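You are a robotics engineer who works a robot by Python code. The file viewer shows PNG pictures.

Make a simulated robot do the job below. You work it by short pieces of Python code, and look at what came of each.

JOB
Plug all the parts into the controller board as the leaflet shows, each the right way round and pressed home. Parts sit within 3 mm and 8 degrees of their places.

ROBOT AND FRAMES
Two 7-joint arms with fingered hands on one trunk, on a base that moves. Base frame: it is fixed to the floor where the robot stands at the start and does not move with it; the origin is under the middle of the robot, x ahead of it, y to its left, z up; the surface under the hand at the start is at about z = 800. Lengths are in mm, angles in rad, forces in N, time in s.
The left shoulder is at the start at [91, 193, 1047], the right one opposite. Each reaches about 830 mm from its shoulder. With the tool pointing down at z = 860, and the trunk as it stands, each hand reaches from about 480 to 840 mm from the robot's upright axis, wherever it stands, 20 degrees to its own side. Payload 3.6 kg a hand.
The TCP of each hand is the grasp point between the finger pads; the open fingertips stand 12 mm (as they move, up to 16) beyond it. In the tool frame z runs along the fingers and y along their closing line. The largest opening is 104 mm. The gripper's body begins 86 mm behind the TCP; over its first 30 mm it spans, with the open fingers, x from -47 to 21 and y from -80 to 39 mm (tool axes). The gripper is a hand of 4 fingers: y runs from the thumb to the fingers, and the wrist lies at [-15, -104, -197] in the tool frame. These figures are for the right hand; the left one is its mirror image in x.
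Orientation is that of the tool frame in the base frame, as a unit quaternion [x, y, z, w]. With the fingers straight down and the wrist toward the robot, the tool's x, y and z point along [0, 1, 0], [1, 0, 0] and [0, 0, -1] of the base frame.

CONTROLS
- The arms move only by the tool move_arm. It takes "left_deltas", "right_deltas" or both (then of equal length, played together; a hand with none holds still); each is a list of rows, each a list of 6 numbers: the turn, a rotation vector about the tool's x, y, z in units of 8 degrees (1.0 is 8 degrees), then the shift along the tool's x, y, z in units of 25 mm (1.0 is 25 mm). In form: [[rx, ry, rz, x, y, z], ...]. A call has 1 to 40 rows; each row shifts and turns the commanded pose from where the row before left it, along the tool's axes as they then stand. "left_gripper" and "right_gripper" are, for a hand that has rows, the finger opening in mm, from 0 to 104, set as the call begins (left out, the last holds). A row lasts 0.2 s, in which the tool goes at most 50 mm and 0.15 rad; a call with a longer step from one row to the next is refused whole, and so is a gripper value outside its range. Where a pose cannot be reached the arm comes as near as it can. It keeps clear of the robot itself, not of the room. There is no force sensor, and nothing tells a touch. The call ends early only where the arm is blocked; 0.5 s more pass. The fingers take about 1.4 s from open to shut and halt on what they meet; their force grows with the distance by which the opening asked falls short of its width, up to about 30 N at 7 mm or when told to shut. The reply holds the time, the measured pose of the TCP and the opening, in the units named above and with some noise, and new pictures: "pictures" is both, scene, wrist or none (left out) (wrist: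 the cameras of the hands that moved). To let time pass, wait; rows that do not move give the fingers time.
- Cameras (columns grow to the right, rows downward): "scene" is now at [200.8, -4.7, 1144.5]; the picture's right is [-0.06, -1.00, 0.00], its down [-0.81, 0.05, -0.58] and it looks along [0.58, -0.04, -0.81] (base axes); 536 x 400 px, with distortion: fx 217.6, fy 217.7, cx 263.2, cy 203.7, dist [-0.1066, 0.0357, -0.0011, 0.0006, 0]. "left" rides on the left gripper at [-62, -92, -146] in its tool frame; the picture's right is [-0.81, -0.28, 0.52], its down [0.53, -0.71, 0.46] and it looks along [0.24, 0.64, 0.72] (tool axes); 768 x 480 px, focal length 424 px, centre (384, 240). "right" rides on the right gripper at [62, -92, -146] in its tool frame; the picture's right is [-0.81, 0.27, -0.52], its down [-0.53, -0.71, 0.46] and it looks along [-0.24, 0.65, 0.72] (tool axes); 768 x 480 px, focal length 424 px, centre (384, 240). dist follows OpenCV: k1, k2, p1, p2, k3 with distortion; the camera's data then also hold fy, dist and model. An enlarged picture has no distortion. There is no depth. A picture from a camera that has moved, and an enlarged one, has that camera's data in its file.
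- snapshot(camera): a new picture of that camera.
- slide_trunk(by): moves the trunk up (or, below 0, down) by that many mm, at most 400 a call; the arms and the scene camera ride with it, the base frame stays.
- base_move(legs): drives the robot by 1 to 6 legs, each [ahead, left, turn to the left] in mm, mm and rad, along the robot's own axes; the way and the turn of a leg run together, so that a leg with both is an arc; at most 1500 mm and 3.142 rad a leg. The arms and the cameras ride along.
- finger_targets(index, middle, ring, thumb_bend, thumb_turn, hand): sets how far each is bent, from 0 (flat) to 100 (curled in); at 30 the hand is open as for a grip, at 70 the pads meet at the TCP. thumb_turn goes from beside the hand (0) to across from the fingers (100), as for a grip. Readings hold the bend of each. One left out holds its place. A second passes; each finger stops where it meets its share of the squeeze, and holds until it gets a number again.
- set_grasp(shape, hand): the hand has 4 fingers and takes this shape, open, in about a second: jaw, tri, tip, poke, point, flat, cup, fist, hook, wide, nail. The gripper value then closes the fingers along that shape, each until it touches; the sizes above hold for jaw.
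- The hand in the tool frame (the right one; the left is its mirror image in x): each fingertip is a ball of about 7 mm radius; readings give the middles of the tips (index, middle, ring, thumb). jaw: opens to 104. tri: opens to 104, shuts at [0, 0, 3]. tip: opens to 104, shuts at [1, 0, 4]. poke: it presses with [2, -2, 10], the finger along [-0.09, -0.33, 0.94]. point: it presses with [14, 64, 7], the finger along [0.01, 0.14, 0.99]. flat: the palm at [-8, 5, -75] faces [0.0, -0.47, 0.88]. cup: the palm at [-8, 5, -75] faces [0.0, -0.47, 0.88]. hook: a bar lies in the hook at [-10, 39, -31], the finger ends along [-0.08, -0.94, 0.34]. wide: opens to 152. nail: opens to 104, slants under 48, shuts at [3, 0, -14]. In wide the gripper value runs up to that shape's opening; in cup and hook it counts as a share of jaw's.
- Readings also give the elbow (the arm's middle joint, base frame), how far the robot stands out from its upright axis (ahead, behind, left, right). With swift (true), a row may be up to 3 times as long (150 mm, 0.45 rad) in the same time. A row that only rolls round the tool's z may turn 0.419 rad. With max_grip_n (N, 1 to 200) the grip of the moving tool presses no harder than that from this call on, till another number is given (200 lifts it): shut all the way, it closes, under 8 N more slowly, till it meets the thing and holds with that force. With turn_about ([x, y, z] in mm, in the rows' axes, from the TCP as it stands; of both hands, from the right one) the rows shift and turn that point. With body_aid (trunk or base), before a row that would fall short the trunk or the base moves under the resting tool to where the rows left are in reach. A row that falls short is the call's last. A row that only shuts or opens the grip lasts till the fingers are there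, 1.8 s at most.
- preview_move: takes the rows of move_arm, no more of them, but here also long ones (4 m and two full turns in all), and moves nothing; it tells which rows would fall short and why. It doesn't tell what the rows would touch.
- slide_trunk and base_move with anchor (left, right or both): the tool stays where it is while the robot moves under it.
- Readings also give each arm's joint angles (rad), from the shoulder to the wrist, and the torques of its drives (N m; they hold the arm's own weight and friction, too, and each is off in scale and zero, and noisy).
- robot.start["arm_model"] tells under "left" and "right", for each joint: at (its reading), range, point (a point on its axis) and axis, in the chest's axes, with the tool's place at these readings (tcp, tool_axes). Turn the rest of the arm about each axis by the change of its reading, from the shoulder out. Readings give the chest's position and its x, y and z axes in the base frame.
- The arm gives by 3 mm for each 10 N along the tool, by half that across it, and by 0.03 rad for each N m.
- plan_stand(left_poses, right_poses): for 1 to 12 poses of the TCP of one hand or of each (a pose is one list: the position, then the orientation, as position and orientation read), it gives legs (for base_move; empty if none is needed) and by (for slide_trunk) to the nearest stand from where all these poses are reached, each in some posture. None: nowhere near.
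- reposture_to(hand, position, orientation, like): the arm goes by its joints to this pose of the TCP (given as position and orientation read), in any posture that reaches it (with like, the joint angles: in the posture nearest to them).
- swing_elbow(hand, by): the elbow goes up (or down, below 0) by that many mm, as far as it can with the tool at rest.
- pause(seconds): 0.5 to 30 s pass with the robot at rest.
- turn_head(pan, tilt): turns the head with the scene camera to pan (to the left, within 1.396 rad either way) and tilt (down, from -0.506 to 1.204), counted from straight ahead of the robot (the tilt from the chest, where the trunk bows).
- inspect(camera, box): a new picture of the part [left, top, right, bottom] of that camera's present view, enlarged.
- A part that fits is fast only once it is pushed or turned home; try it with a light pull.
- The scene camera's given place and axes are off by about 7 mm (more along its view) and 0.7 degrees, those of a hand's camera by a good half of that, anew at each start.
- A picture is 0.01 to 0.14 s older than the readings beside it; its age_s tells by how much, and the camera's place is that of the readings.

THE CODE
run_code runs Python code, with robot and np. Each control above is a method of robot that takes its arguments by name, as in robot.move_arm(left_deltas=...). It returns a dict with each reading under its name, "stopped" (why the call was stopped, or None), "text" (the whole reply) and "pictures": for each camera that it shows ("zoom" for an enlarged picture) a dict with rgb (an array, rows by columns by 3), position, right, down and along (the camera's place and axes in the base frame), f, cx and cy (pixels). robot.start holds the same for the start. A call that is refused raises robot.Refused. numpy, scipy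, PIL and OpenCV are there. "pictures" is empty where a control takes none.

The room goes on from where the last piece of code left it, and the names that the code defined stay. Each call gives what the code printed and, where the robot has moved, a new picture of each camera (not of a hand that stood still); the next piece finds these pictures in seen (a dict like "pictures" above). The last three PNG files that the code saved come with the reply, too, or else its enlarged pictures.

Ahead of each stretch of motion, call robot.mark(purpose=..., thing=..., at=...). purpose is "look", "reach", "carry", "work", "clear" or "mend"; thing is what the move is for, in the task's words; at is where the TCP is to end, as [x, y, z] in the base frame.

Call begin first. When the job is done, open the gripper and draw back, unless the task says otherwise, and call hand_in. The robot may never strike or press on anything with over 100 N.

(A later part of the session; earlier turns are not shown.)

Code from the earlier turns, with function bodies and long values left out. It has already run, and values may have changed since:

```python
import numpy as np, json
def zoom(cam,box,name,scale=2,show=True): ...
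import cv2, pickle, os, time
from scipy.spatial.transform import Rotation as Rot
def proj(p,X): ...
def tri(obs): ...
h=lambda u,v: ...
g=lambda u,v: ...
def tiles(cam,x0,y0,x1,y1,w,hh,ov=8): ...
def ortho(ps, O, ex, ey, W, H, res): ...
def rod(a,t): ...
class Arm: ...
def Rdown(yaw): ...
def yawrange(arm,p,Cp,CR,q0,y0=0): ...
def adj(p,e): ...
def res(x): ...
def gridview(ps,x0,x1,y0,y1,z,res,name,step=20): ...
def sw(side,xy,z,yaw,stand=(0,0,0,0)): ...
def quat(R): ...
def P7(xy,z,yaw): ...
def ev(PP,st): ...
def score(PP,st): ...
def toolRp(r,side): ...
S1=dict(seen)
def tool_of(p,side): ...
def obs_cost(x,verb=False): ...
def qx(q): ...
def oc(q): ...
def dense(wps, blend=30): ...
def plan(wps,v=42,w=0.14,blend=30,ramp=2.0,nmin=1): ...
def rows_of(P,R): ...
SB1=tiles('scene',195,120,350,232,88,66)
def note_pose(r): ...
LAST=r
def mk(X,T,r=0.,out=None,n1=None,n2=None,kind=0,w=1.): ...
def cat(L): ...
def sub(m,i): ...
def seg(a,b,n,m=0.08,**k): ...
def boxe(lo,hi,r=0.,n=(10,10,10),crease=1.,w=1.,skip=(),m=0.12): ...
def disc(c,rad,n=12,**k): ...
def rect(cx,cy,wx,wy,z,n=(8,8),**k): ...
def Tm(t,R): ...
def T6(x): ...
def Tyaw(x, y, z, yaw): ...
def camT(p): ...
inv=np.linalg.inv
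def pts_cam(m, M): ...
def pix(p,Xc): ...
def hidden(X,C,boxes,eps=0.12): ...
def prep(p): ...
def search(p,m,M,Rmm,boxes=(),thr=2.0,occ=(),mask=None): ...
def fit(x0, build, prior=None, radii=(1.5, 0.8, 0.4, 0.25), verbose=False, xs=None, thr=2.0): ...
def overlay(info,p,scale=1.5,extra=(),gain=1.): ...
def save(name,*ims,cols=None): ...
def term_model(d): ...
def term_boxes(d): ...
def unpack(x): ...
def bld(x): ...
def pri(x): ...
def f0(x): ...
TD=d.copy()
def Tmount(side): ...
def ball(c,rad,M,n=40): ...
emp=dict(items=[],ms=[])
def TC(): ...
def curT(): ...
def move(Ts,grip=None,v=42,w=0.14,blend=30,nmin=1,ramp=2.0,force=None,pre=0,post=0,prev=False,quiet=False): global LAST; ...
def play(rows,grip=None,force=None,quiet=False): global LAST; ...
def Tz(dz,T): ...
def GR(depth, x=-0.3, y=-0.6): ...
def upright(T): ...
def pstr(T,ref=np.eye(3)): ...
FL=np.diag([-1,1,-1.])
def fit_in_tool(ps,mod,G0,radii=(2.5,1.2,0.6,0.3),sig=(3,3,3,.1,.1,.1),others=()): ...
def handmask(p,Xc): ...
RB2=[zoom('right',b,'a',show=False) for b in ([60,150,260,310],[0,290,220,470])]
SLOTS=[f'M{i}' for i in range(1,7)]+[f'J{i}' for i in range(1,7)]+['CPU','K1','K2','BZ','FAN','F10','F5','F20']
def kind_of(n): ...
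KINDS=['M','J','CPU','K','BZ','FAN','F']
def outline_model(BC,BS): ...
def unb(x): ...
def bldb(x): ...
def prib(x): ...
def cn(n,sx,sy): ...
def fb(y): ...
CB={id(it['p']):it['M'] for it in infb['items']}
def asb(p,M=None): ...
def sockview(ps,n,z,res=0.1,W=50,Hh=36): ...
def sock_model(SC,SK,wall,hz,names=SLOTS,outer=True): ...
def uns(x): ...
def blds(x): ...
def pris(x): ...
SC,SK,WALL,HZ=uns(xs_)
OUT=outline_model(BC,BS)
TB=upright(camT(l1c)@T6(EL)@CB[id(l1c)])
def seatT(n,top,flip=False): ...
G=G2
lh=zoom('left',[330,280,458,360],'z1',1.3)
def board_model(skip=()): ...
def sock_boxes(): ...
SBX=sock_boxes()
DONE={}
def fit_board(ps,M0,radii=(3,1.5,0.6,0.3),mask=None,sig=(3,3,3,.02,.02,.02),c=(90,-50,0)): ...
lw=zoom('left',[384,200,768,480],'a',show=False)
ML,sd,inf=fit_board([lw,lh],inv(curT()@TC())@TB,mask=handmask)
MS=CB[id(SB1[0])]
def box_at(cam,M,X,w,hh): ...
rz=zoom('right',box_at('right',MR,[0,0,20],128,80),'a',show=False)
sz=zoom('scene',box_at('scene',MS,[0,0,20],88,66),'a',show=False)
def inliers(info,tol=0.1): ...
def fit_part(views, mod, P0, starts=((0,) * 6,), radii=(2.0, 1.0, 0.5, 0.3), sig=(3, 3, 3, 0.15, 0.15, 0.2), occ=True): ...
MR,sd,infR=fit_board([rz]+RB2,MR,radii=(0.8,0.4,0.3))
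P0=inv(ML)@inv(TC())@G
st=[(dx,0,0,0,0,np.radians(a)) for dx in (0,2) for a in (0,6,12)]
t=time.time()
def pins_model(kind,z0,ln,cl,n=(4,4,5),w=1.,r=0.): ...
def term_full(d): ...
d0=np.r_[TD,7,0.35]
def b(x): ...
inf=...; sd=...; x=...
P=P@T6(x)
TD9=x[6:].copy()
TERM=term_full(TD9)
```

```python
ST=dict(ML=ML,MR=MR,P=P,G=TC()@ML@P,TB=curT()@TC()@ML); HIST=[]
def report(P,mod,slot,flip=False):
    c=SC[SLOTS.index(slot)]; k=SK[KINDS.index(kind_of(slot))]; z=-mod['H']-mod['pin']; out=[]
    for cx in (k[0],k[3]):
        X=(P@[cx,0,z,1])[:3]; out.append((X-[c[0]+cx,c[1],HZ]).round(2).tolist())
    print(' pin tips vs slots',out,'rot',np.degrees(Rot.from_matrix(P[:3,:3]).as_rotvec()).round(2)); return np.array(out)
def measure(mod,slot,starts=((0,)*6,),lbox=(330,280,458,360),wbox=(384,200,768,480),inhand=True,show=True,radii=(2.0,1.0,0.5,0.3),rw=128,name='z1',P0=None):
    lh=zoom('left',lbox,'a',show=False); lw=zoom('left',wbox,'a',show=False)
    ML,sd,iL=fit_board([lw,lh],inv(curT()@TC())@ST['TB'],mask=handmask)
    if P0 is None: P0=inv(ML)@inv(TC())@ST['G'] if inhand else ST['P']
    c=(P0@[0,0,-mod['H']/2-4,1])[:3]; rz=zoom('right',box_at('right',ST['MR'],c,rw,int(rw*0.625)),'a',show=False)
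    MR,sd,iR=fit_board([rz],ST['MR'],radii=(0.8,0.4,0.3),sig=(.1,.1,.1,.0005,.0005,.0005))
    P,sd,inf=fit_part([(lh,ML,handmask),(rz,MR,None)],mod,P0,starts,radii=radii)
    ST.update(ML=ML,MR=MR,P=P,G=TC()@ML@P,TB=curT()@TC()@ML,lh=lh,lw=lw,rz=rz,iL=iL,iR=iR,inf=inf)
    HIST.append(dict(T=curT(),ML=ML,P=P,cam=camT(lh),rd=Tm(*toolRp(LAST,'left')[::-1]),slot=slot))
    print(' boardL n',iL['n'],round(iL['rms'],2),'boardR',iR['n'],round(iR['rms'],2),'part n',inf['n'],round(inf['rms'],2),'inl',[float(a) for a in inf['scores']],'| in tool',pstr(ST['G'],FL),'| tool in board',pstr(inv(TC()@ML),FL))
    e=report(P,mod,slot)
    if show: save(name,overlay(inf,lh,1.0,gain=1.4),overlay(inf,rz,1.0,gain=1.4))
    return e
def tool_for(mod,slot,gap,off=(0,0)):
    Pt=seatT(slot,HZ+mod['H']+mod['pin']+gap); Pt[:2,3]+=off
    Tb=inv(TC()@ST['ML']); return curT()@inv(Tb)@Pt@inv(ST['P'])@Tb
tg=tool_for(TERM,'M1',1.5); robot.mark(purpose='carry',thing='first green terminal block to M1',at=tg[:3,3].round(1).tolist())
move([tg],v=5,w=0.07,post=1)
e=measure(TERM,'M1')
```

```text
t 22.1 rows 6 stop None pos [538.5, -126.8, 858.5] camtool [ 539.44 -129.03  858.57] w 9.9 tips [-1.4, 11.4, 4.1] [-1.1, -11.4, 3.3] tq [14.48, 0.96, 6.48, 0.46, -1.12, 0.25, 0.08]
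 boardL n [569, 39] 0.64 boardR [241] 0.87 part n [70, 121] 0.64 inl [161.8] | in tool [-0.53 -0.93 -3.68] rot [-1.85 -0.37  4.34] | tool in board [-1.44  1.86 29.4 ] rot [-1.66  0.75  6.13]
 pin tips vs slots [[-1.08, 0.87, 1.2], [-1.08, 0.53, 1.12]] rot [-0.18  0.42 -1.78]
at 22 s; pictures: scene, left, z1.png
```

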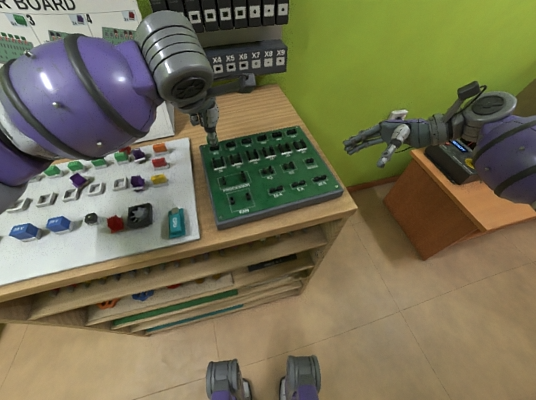

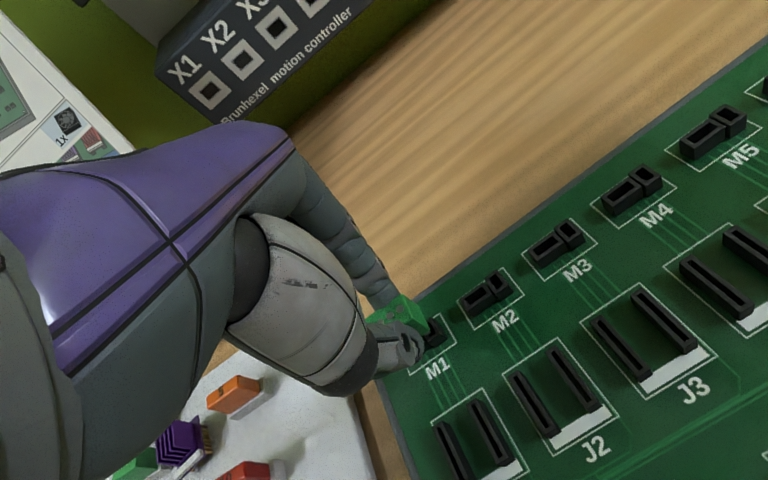

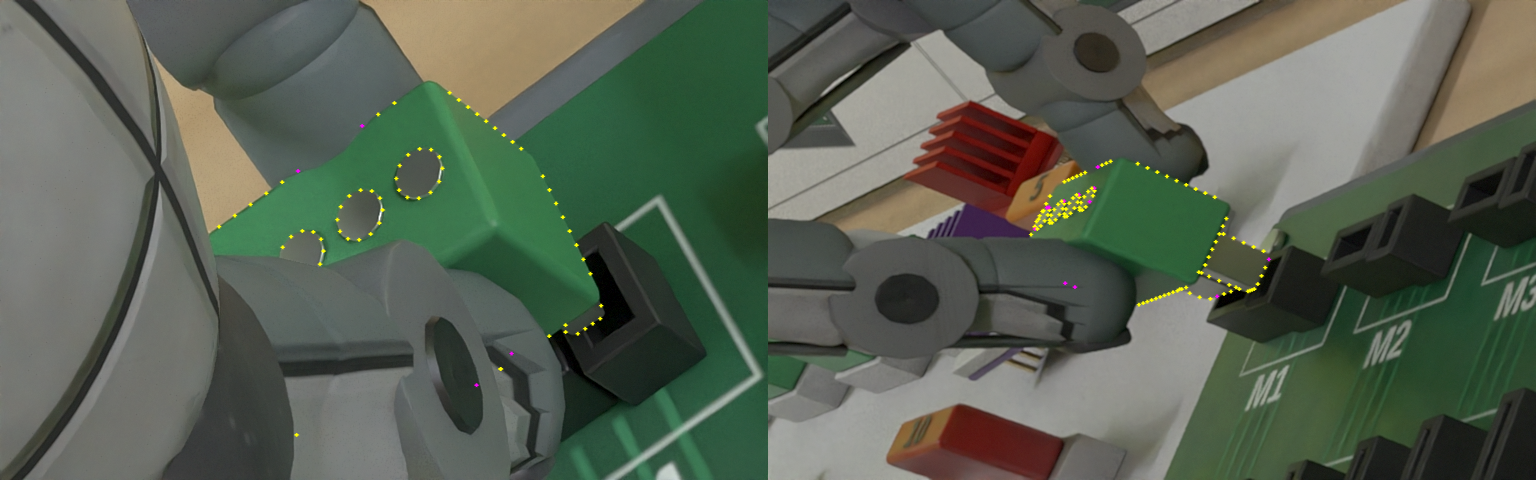

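```python
tg=tool_for(TERM,'M1',0.8); print(pstr(inv(curT())@tg))
move([tg],v=5,w=0.07,post=1)
e=measure(TERM,'M1')
```

```text
[-0.99 -0.74  0.34] rot [-0.2  -0.34 -1.8 ]
t 22.8 rows 3 stop None pos [537.6, -128.0, 857.7] camtool [ 538.06 -129.04  858.31] w 9.9 tips [-1.4, 11.4, 4.1] [-1.1, -11.4, 3.3] tq [15.02, -0.16, 6.36, 0.51, -1.15, 0.04, 0.17]
 boardL n [587, 42] 0.63 boardR [248] 0.88 part n [69, 124] 0.63 inl [165.0] | in tool [-0.54 -0.95 -3.71] rot [-1.82 -0.35  4.33] | tool in board [-0.81  0.74 29.25] rot [-2.03  0.08  4.28]
 pin tips vs slots [[-0.17, -0.24, 1.03], [-0.17, -0.23, 1.09]] rot [ 0.2  -0.28  0.05]
at 23 s; pictures: scene, z1.png
```

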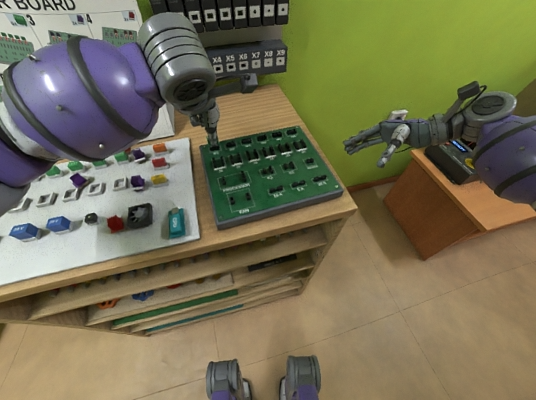

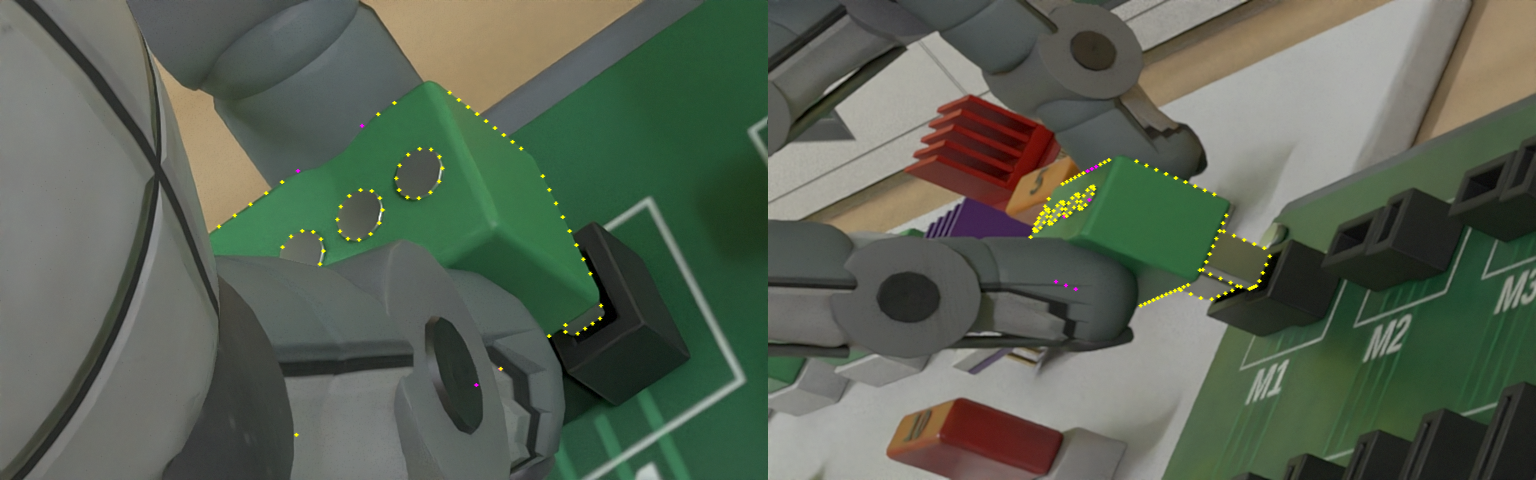

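```python
tg=tool_for(TERM,'M1',-4); print(pstr(inv(curT())@tg))
robot.mark(purpose='work',thing='first green terminal block into M1',at=Tz(-4,tg)[:3,3].round(1).tolist())
move([tg],v=2.5,ramp=1)
e=measure(TERM,'M1')
```

```text
[-0.25  0.15  5.06] rot [0.22 0.26 0.06]
t 23.7 rows 4 stop None pos [537.2, -128.0, 855.8] camtool [ 537.9  -128.76  856.64] w 9.9 tips [-1.2, 11.7, 3.9] [0.9, -9.8, 2.5] tq [11.81, -0.21, 4.16, 0.26, -0.58, 0.05, 0.13]
 boardL n [573, 44] 0.64 boardR [247] 0.82 part n [72, 106] 0.65 inl [155.2] | in tool [ 0.32 -0.29 -4.05] rot [-3.6  -2.33 -4.85] | tool in board [-0.51  0.74 27.47] rot [-1.78  0.65  4.25]
 pin tips vs slots [[-0.16, 0.19, -0.44], [-0.3, -1.56, -0.13]] rot [-1.93 -1.47 -9.12]
at 24 s; pictures: scene, z1.png
```

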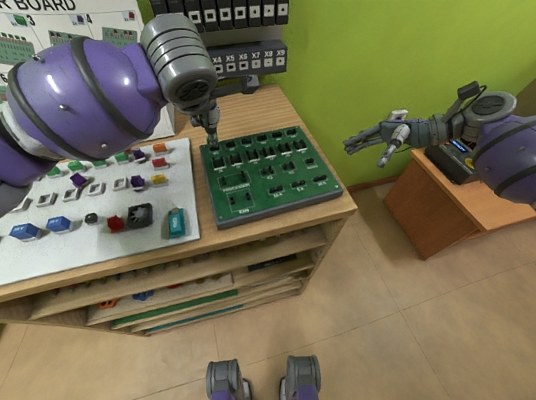

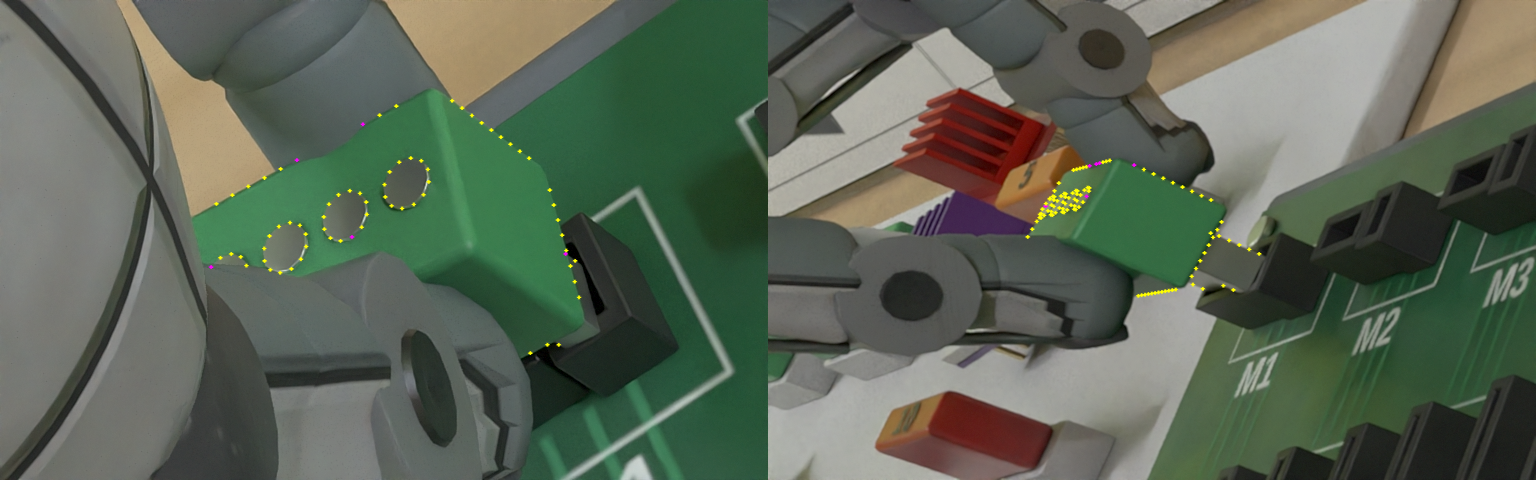

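```python
def bmove(d,rot=(0,0,0),n=2,**k):
    # shift (board axes, mm) and turn (deg, about the TCP) in n equal rows
    Rb=inv(TC()@ST['ML'])[:3,:3]; row=np.r_[Rb.T@np.array(rot,float)/8,Rb.T@np.array(d,float)/25]/n
    return play([row.tolist()]*n,**k)
robot.mark(purpose='mend',thing='first green terminal block, lift clear of the rim',at=Tz(1.5,curT())[:3,3].round(1).tolist())
bmove([0,0,4.8],n=2)
e=measure(TERM,'M1',starts=[(0,0,0,0,0,a) for a in (0,0.08,0.16)])
```

```text
t 24.4 rows 2 stop None pos [537.8, -128.6, 857.3] camtool [ 537.93 -129.78  857.02] w 9.8 tips [-1.2, 11.7, 3.9] [0.5, -9.8, 2.5] tq [15.66, -0.13, 6.47, 0.57, -1.11, 0.01, 0.08]
 boardL n [575, 40] 0.62 boardR [245] 0.86 part n [77, 103] 0.6 inl [158.0, 157.7, 157.0] | in tool [-0.01 -0.35 -3.66] rot [-3.12 -0.99 -5.19] | tool in board [-0.37  0.52 28.3 ] rot [-1.61  0.76  4.28]
 pin tips vs slots [[-0.26, 0.13, 0.07], [-0.41, -1.7, 0.1]] rot [-1.58 -0.04 -9.46]
at 24 s; pictures: scene, z1.png
```

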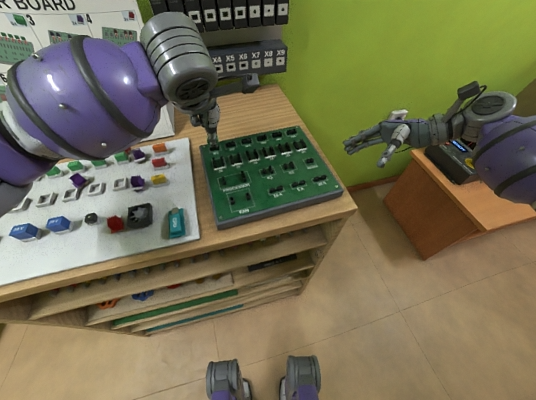

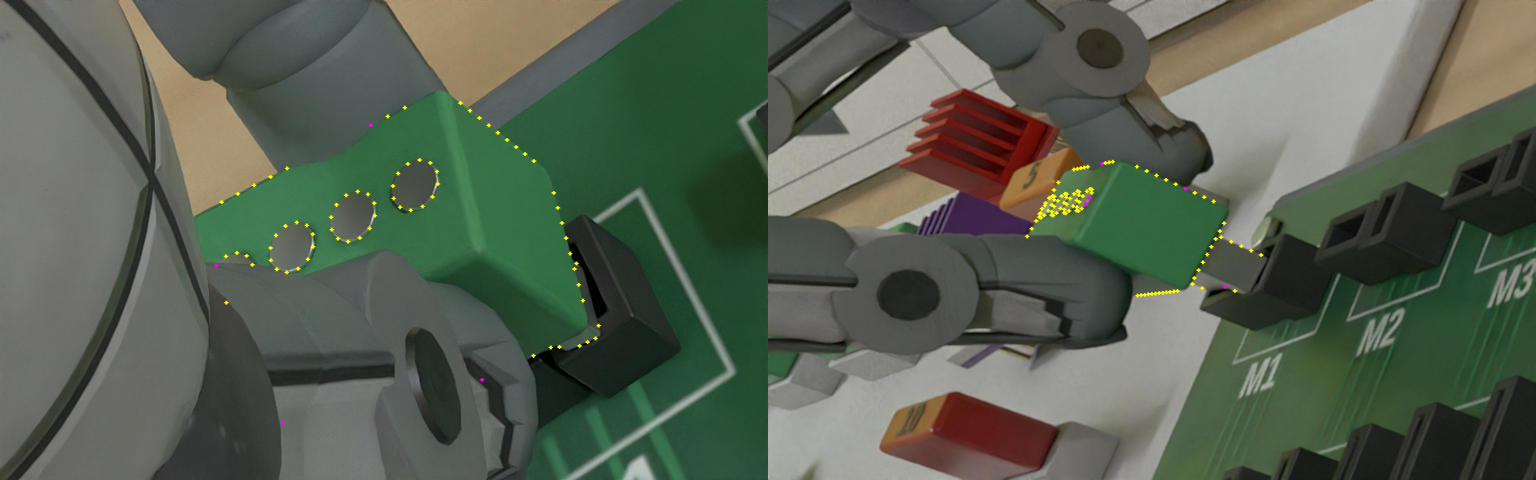

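```python
tg=tool_for(TERM,'M1',1.2); print(pstr(inv(curT())@tg))
robot.mark(purpose='mend',thing='first green terminal block, square it over M1',at=tg[:3,3].round(1).tolist())
move([(Tz(1.2,curT()),0.6),tg],v=1.5,w=0.07,ramp=1,post=1)
e=measure(TERM,'M1')
```

```text
[-0.17  0.01 -1.15] rot [-1.44  0.42 -9.47]
t 25.6 rows 6 stop None pos [537.6, -128.1, 859.9] camtool [ 538.56 -128.9   860.42] w 9.8 tips [-1.2, 11.7, 3.9] [0.5, -9.8, 2.5] tq [15.84, -0.35, 6.18, 0.49, -1.04, -0.06, 0.13]
 boardL n [631, 45] 0.59 boardR [244] 0.87 part n [79, 125] 0.68 inl [169.6] | in tool [-0.4  -0.46 -3.63] rot [-2.86 -0.6  -3.91] | tool in board [-0.96  0.81 31.12] rot [-2.99  0.82 -4.96]
 pin tips vs slots [[-0.47, 0.23, 2.86], [-0.48, 0.44, 2.83]] rot [0.13 0.19 1.05]
at 26 s; pictures: scene, left, z1.png
```

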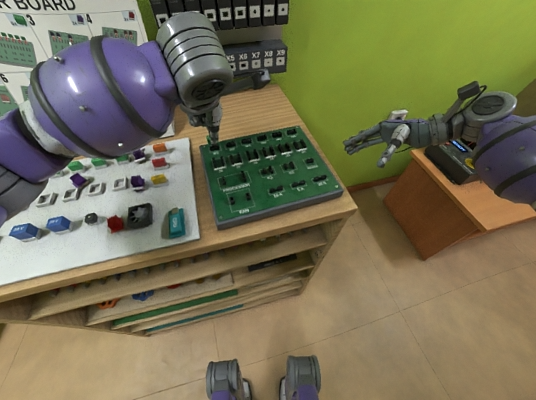

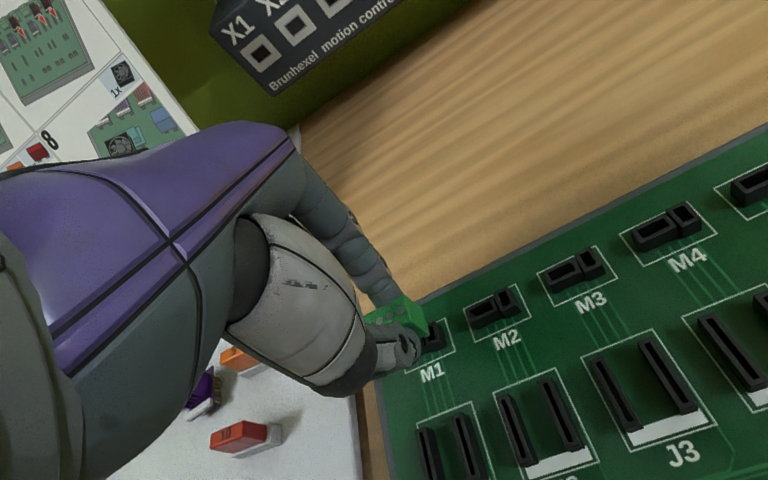

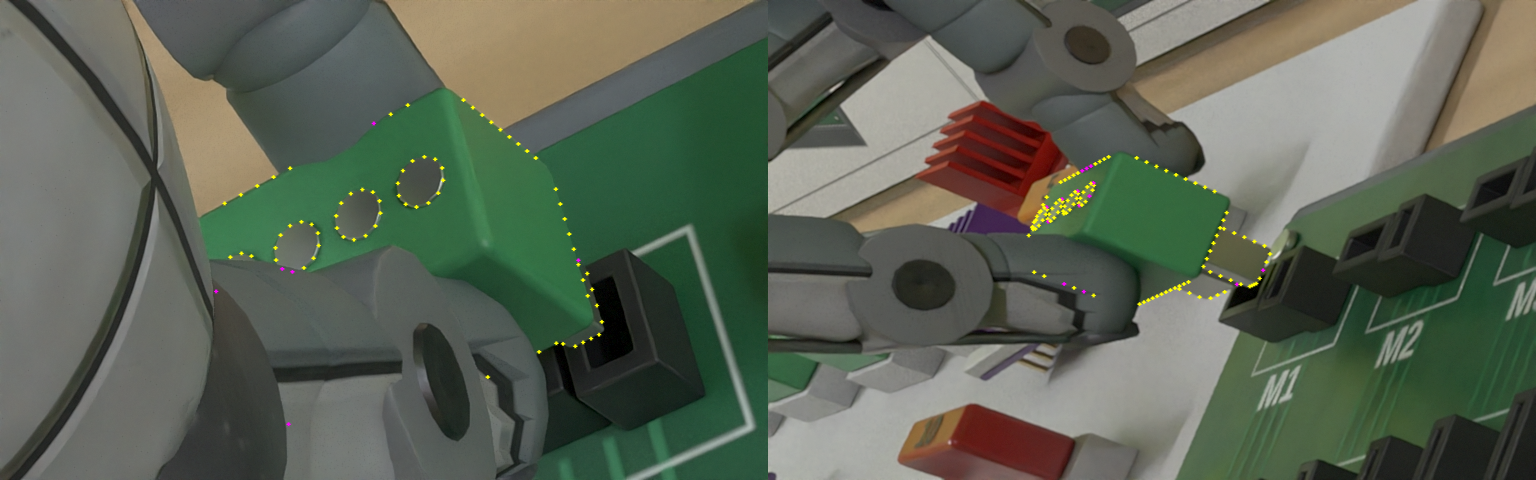

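```python
tg=tool_for(TERM,'M1',0.7); print(pstr(inv(curT())@tg))
robot.mark(purpose='work',thing='first green terminal block into M1',at=Tz(-8.7,tg)[:3,3].round(1).tolist())
move([tg],v=2,w=0.07,ramp=1,post=1)
e=measure(TERM,'M1')
```

```text
[-0.42 -0.4   2.13] rot [ 0.13 -0.24  1.04]
t 26.7 rows 4 stop None pos [538.2, -128.7, 858.2] camtool [ 538.18 -128.39  857.94] w 9.8 tips [-1.2, 11.7, 3.9] [0.5, -9.8, 2.5] tq [15.46, -0.37, 6.42, 0.62, -1.13, -0.13, 0.15]
 boardL n [613, 36] 0.62 boardR [247] 0.83 part n [77, 126] 0.63 inl [175.3] | in tool [-0.48 -0.55 -3.71] rot [-3.11 -1.16 -3.42] | tool in board [-0.81  0.83 28.63] rot [-3.05  0.88 -3.95]
 pin tips vs slots [[-0.05, 0.13, 0.41], [-0.05, 0.23, 0.46]] rot [-0.04 -0.3   0.52]
at 27 s; pictures: scene, z1.png
```

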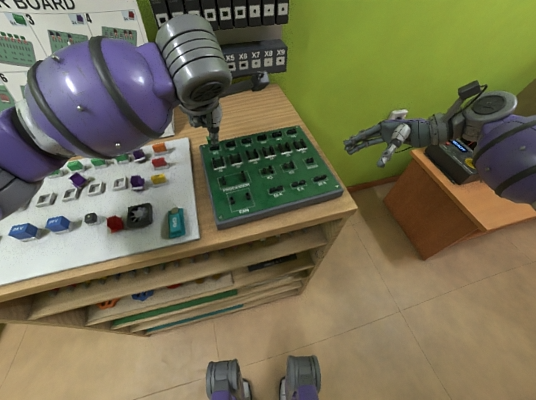

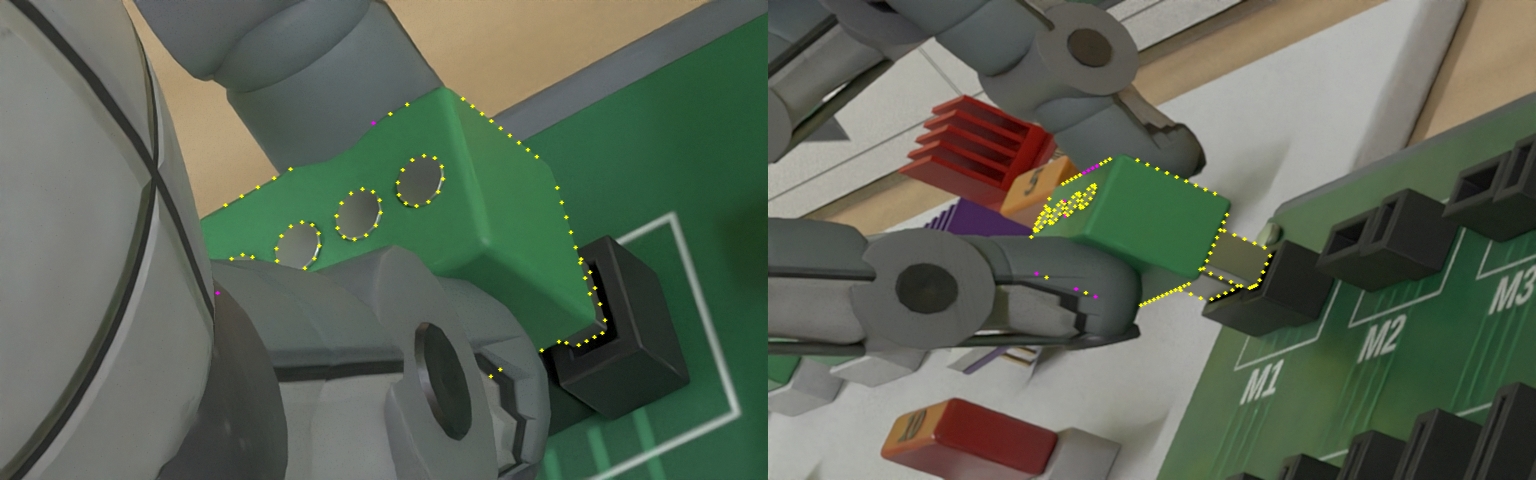

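```python
bmove([0.03,-0.15,-2.0],rot=(0,0,-0.4),n=2)
e=measure(TERM,'M1')
```

```text
t 27.5 rows 2 stop None pos [538.0, -128.9, 855.7] camtool [ 538.42 -130.51  856.5 ] w 9.8 tips [-1.2, 11.7, 3.9] [0.5, -9.8, 2.5] tq [13.64, 0.41, 5.58, 0.91, -0.82, 0.21, 0.09]
 boardL n [609, 41] 0.64 boardR [255] 0.82 part n [72, 108] 0.67 inl [150.3] | in tool [-0.57 -0.54 -3.96] rot [-2.74  0.82 -3.57] | tool in board [-0.05  0.65 27.29] rot [-3.11  0.83 -3.62]
 pin tips vs slots [[-0.01, 0.12, -0.54], [-0.01, 0.14, -0.86]] rot [0.32 1.66 0.09]
at 27 s; pictures: scene, z1.png
```

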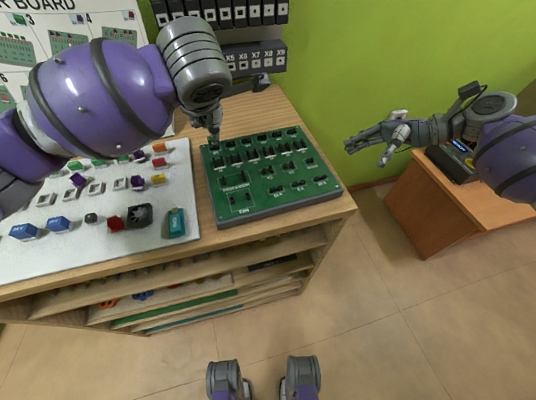

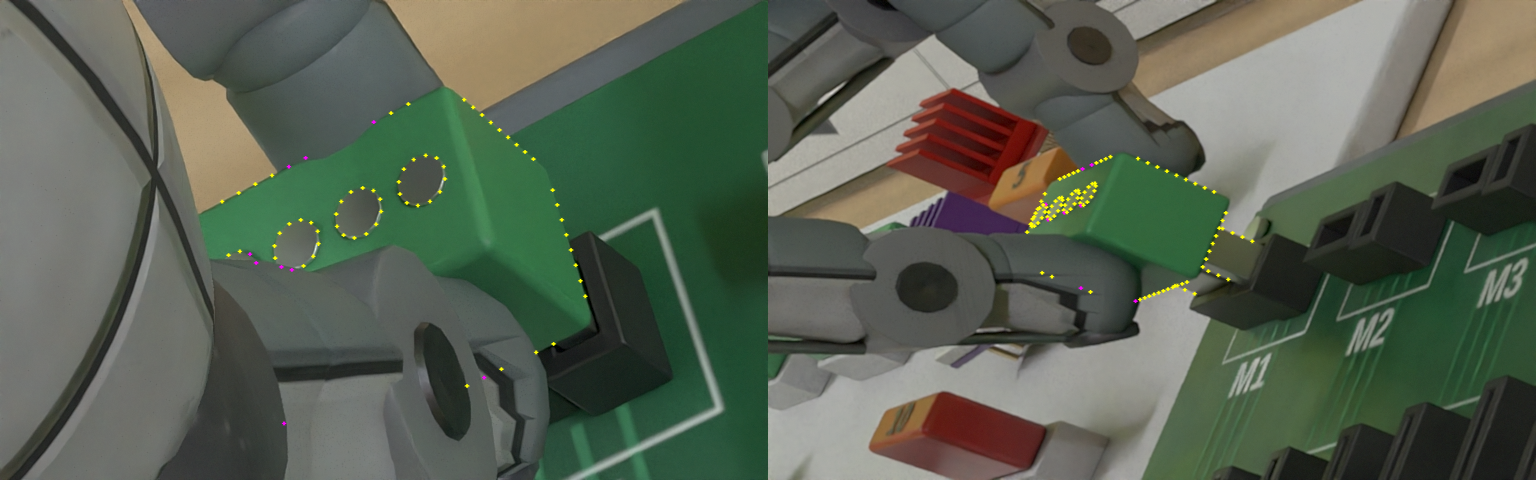

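```python
bmove([-0.6,-0.1,-2.5],n=3)
e=measure(TERM,'M1')
```

```text
t 28.2 rows 3 stop None pos [538.1, -127.9, 854.5] camtool [ 538.06 -128.62  853.37] w 9.8 tips [-1.2, 11.7, 3.9] [-1.0, -10.4, 2.4] tq [12.36, -0.33, 4.57, 0.23, -0.32, -0.1, 0.11]
 boardL n [599, 35] 0.65 boardR [260] 0.9 part n [70, 107] 0.64 inl [151.1] | in tool [-0.73 -0.58 -4.18] rot [-2.51  0.03 -2.77] | tool in board [-0.59  0.59 26.09] rot [-3.16  0.77 -3.47]
 pin tips vs slots [[-0.04, 0.1, -1.59], [-0.04, 0.24, -1.74]] rot [0.63 0.79 0.72]
at 28 s; pictures: scene, z1.png
```

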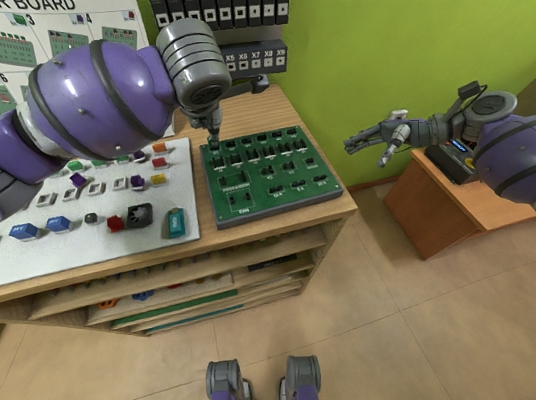

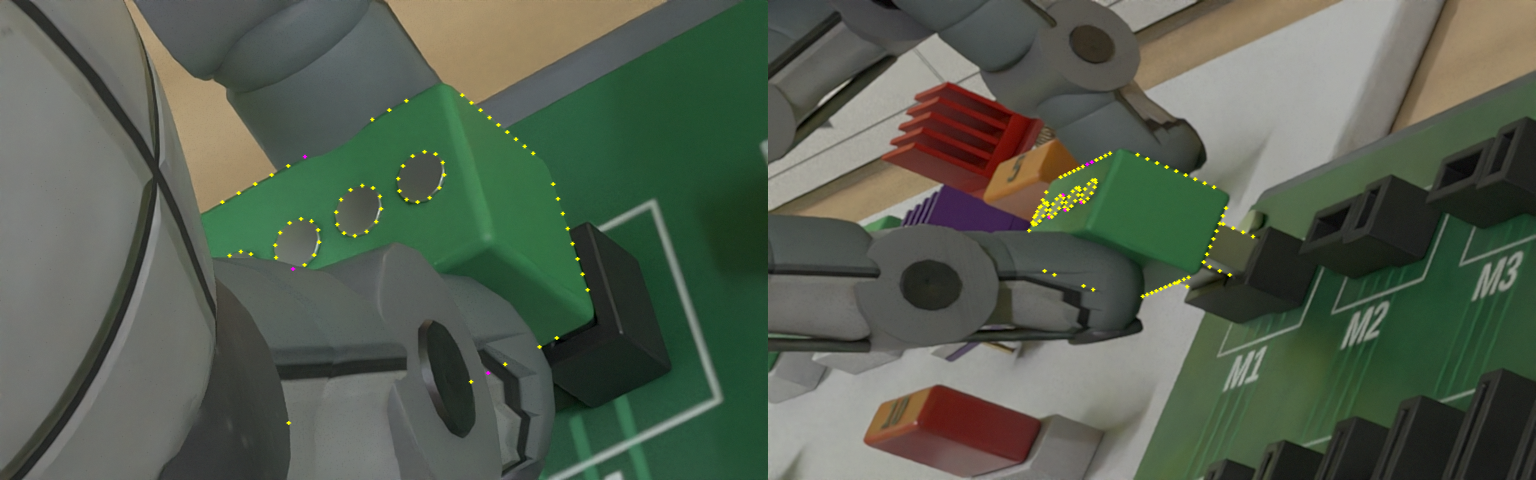

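```python
bmove([0,-0.1,-7.5],n=5)
e=measure(TERM,'M1')
```

```text
t 29.4 rows 5 stop None pos [537.7, -127.7, 851.2] camtool [ 537.53 -129.07  852.22] w 10.2 tips [-1.2, 11.7, 3.9] [-1.0, -10.4, 2.4] tq [8.36, 1.62, 2.1, -0.36, 0.47, -0.25, -0.01]
 boardL n [581, 24] 0.68 boardR [272] 0.9 part n [71, 103] 0.65 inl [146.1] | in tool [-0.69 -0.57 -4.63] rot [-2.97 -0.96 -2.48] | tool in board [-1.01  0.73 23.25] rot [-3.38  0.62 -3.47]
 pin tips vs slots [[-0.02, 0.11, -4.07], [-0.02, 0.3, -4.0]] rot [ 0.42 -0.36  0.97]
at 29 s; pictures: scene, left, z1.png
```

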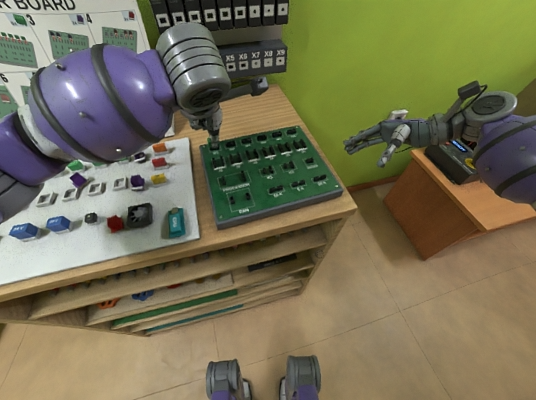

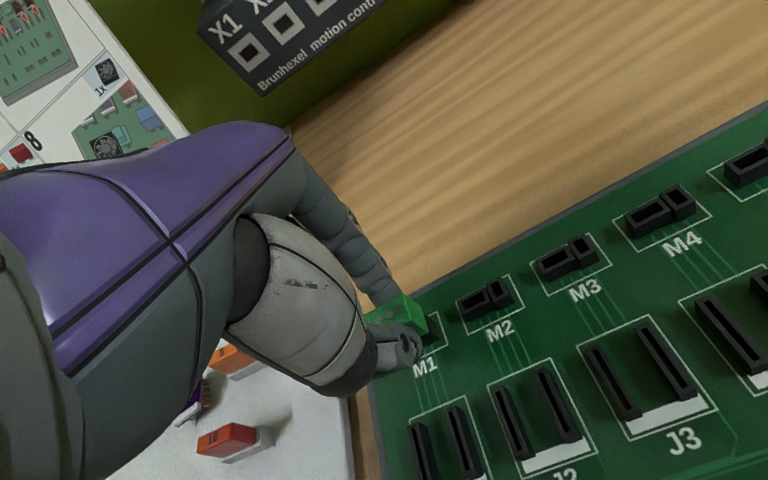

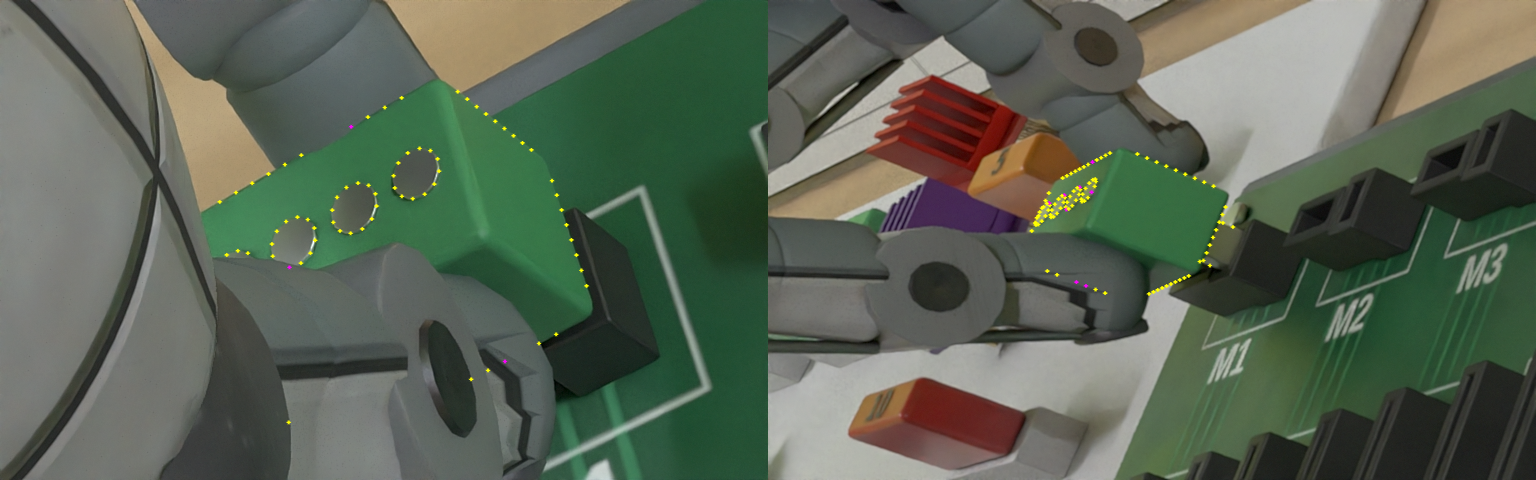

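```python
bmove([0.3,-0.1,-7],n=4,grip=0,force=30)
e=measure(TERM,'M1')
```

```text
t 30.3 rows 4 stop None pos [538.0, -128.5, 846.4] camtool [ 539.14 -129.36  846.92] w 9.6 tips [-0.8, 11.7, 2.2] [-1.0, -10.4, 2.4] tq [5.99, 0.49, 0.54, -1.07, 1.08, -0.16, 0.07]
 boardL n [547, 26] 0.62 boardR [280] 0.88 part n [65, 91] 0.76 inl [121.5] | in tool [-0.19 -0.27 -5.29] rot [-3.25 -0.47 -1.55] | tool in board [-0.3   0.63 18.78] rot [-3.55  0.52 -3.43]
 pin tips vs slots [[0.03, 0.1, -7.83], [0.02, 0.47, -7.83]] rot [0.3  0.   1.88]
at 30 s; pictures: scene, left, z1.png
```

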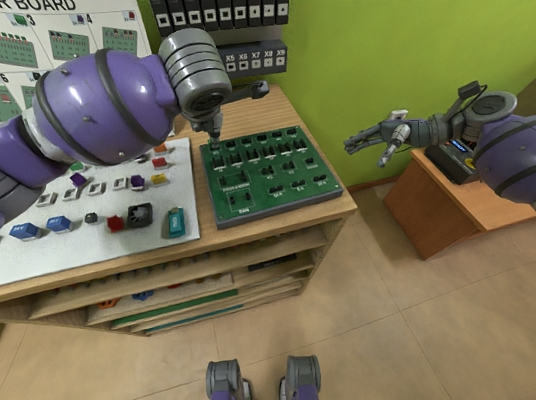

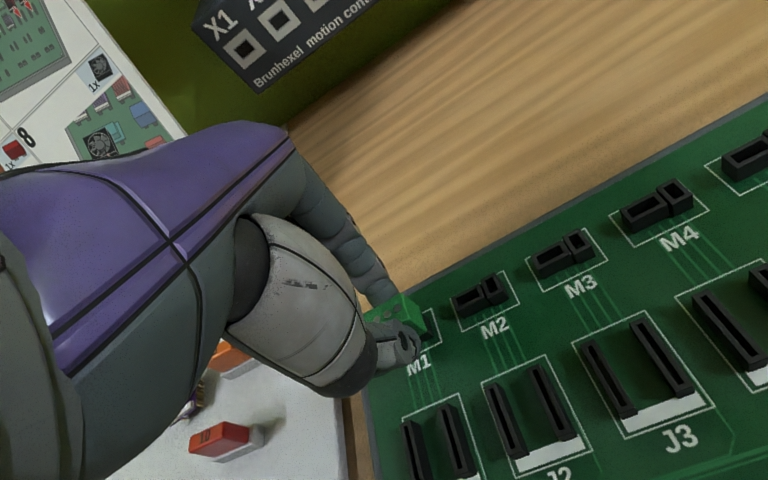

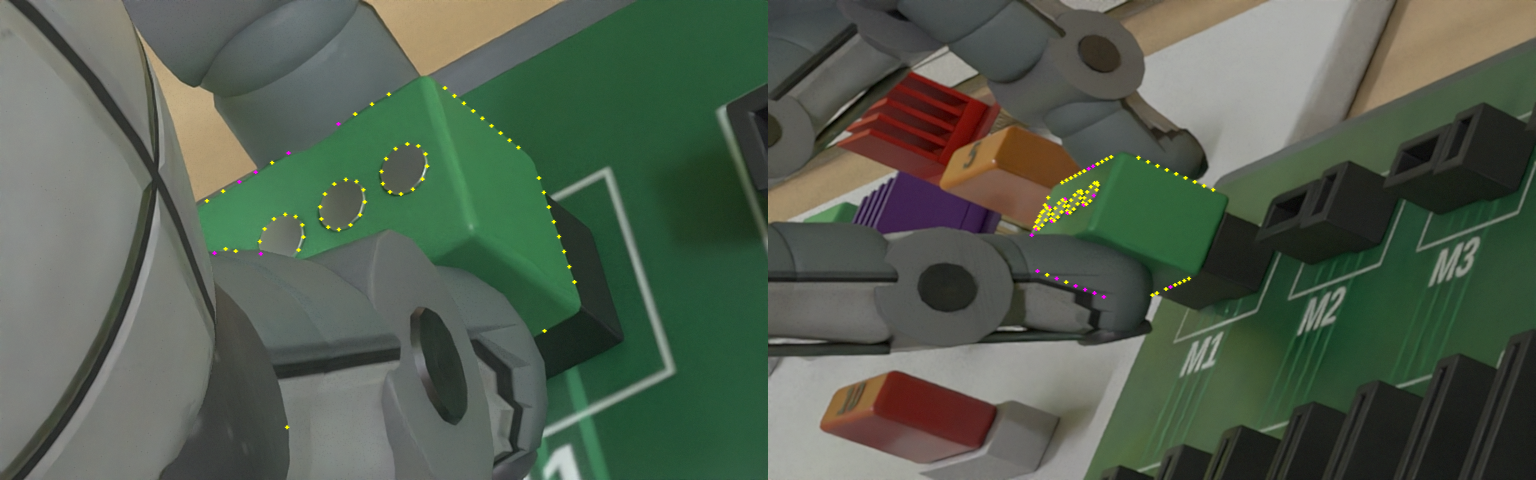

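```python
bmove([0,0,-2.5],n=1)
e=measure(TERM,'M1',name='z1')
z_now=inv(TC()@ST['ML'])[2,3]; cmd=28.63-21.5
print('deflection',z_now-cmd)
bmove([0,0,(z_now-cmd)+0.8+2.0],n=3)
e=measure(TERM,'M1',name='z2',inhand=False)
```

```text
t 30.8 rows 1 stop None pos [538.0, -128.6, 846.1] camtool [ 538.11 -129.47  846.02] w 9.8 tips [-0.8, 11.7, 2.2] [-0.3, -10.2, 1.6] tq [4.41, 1.5, -0.42, -1.72, 1.64, -0.44, -0.03]
 boardL n [548, 27] 0.64 boardR [277] 0.91 part n [66, 90] 0.81 inl [122.6] | in tool [-0.11 -0.16 -5.58] rot [-3.26 -0.4  -1.59] | tool in board [-0.21  0.59 18.45] rot [-3.7   0.42 -3.39]
 pin tips vs slots [[0.03, 0.2, -7.87], [0.03, 0.55, -7.86]] rot [ 0.44 -0.02  1.8 ]
deflection 11.32365597800943
t 31.7 rows 3 stop None pos [538.3, -128.3, 849.0] camtool [ 538.47 -130.07  848.03] w 9.1 tips [-1.4, 11.9, 4.7] [-0.3, -10.2, 1.6] tq [16.7, 0.89, 6.98, 0.52, -1.19, -0.77, -0.04]
 boardL n [551, 28] 0.65 boardR [161] 0.89 part n [63, 69] 1.05 inl [81.1] | in tool [-0.12 -0.45 -4.66] rot [-3.2  -1.45 -1.72] | tool in board [-0.24  0.52 19.81] rot [-3.02  0.79 -3.38]
 pin tips vs slots [[0.34, -0.27, -7.48], [0.33, 0.05, -7.34]] rot [-0.14 -0.71  1.64]
at 32 s; pictures: scene, z1.png, z2.png
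```

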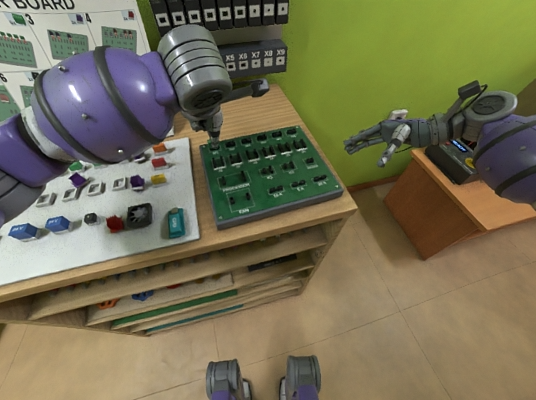

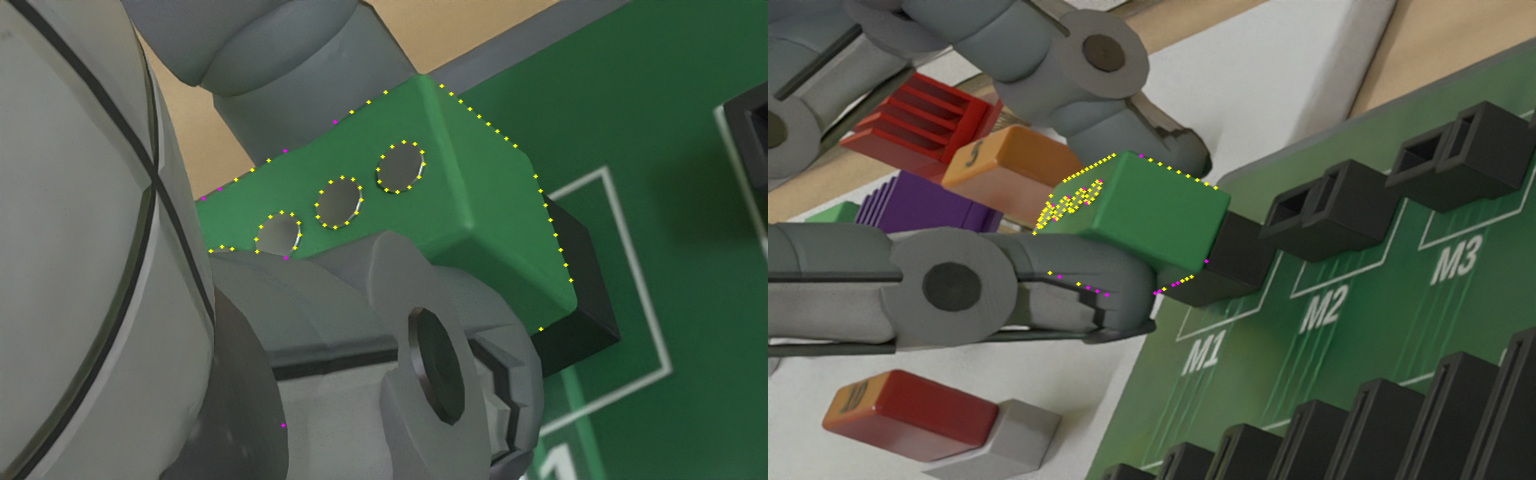

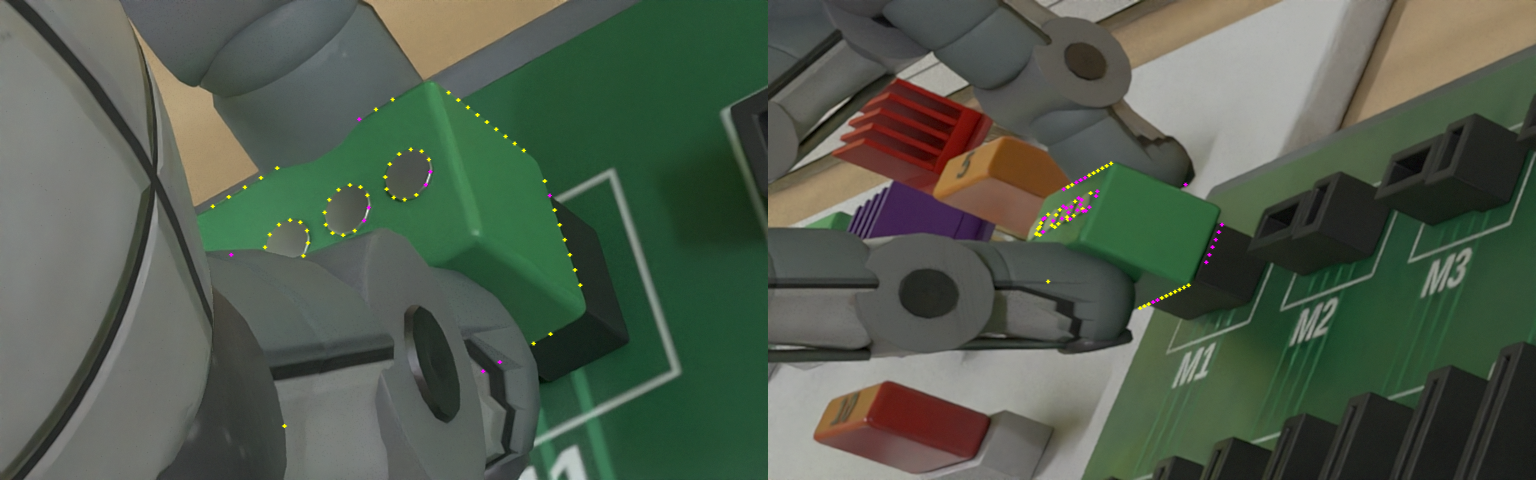

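```python
MRg=ST['MR'].copy()
def refit_R(rz,M0,c):
    best=None
    for rad in ((0.8,0.4,0.3),(3,1.5,0.7,0.3)):
        M,sd,iR=fit_board([rz],M0,radii=rad,sig=(1,1,1,.001,.001,.001),c=c); s=inliers(iR)
        if best is None or s>best[0]: best=(s,M,iR)
    return best[1],best[2]
MR,iR=refit_R(ST['rz'],MRg,(0,0,0)); print(iR['n'],iR['rms'],pstr(inv(MRg)@MR))
P,sd,inf=fit_part([(ST['lh'],ST['ML'],handmask),(ST['rz'],MR,None)],TERM,ST['P']); print(inf['scores']); report(P,TERM,'M1'); ST.update(MR=MR,P=P)
print([pstr(hh['T']@TC()@hh['ML']) for hh in HIST])
save('z1',overlay(iR,ST['rz'],1,gain=1.4),overlay(inf,ST['rz'],1,gain=1.4))
```

```text
[268] 0.8704009633083672 [-1.07 -0.93  0.83] rot [ 0.02 -0.02  0.  ]
[np.float64(126.2)]
 pin tips vs slots [[0.04, 0.15, -7.81], [0.04, 0.5, -7.77]] rot [ 0.29 -0.25  1.8 ]
['[ 537.27 -129.95  829.16] rot [   0.05    0.19 -102.52]', '[ 537.16 -129.61  829.06] rot [   0.08    0.12 -102.52]', '[ 537.03 -129.06  829.17] rot [  -0.01    0.11 -102.56]', '[ 537.25 -129.94  828.73] rot [  -0.02    0.29 -102.59]', '[ 537.55 -129.62  829.29] rot [   0.04    0.09 -102.64]', '[ 537.16 -128.96  829.31] rot [   0.      0.12 -102.61]', '[ 537.77 -130.39  829.21] rot [   0.05    0.05 -102.71]', '[ 537.37 -129.01  827.27] rot [   0.15    0.09 -102.49]', '[ 536.55 -129.86  828.98] rot [  -0.04    0.15 -102.61]', '[ 538.44 -129.47  828.14] rot [   0.04    0.18 -102.53]', '[ 537.44 -129.49  827.57] rot [   0.04    0.25 -102.55]', '[ 537.91 -130.12  828.21] rot [   0.15    0.18 -102.57]']
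at 32 s; pictures: z1.png
```

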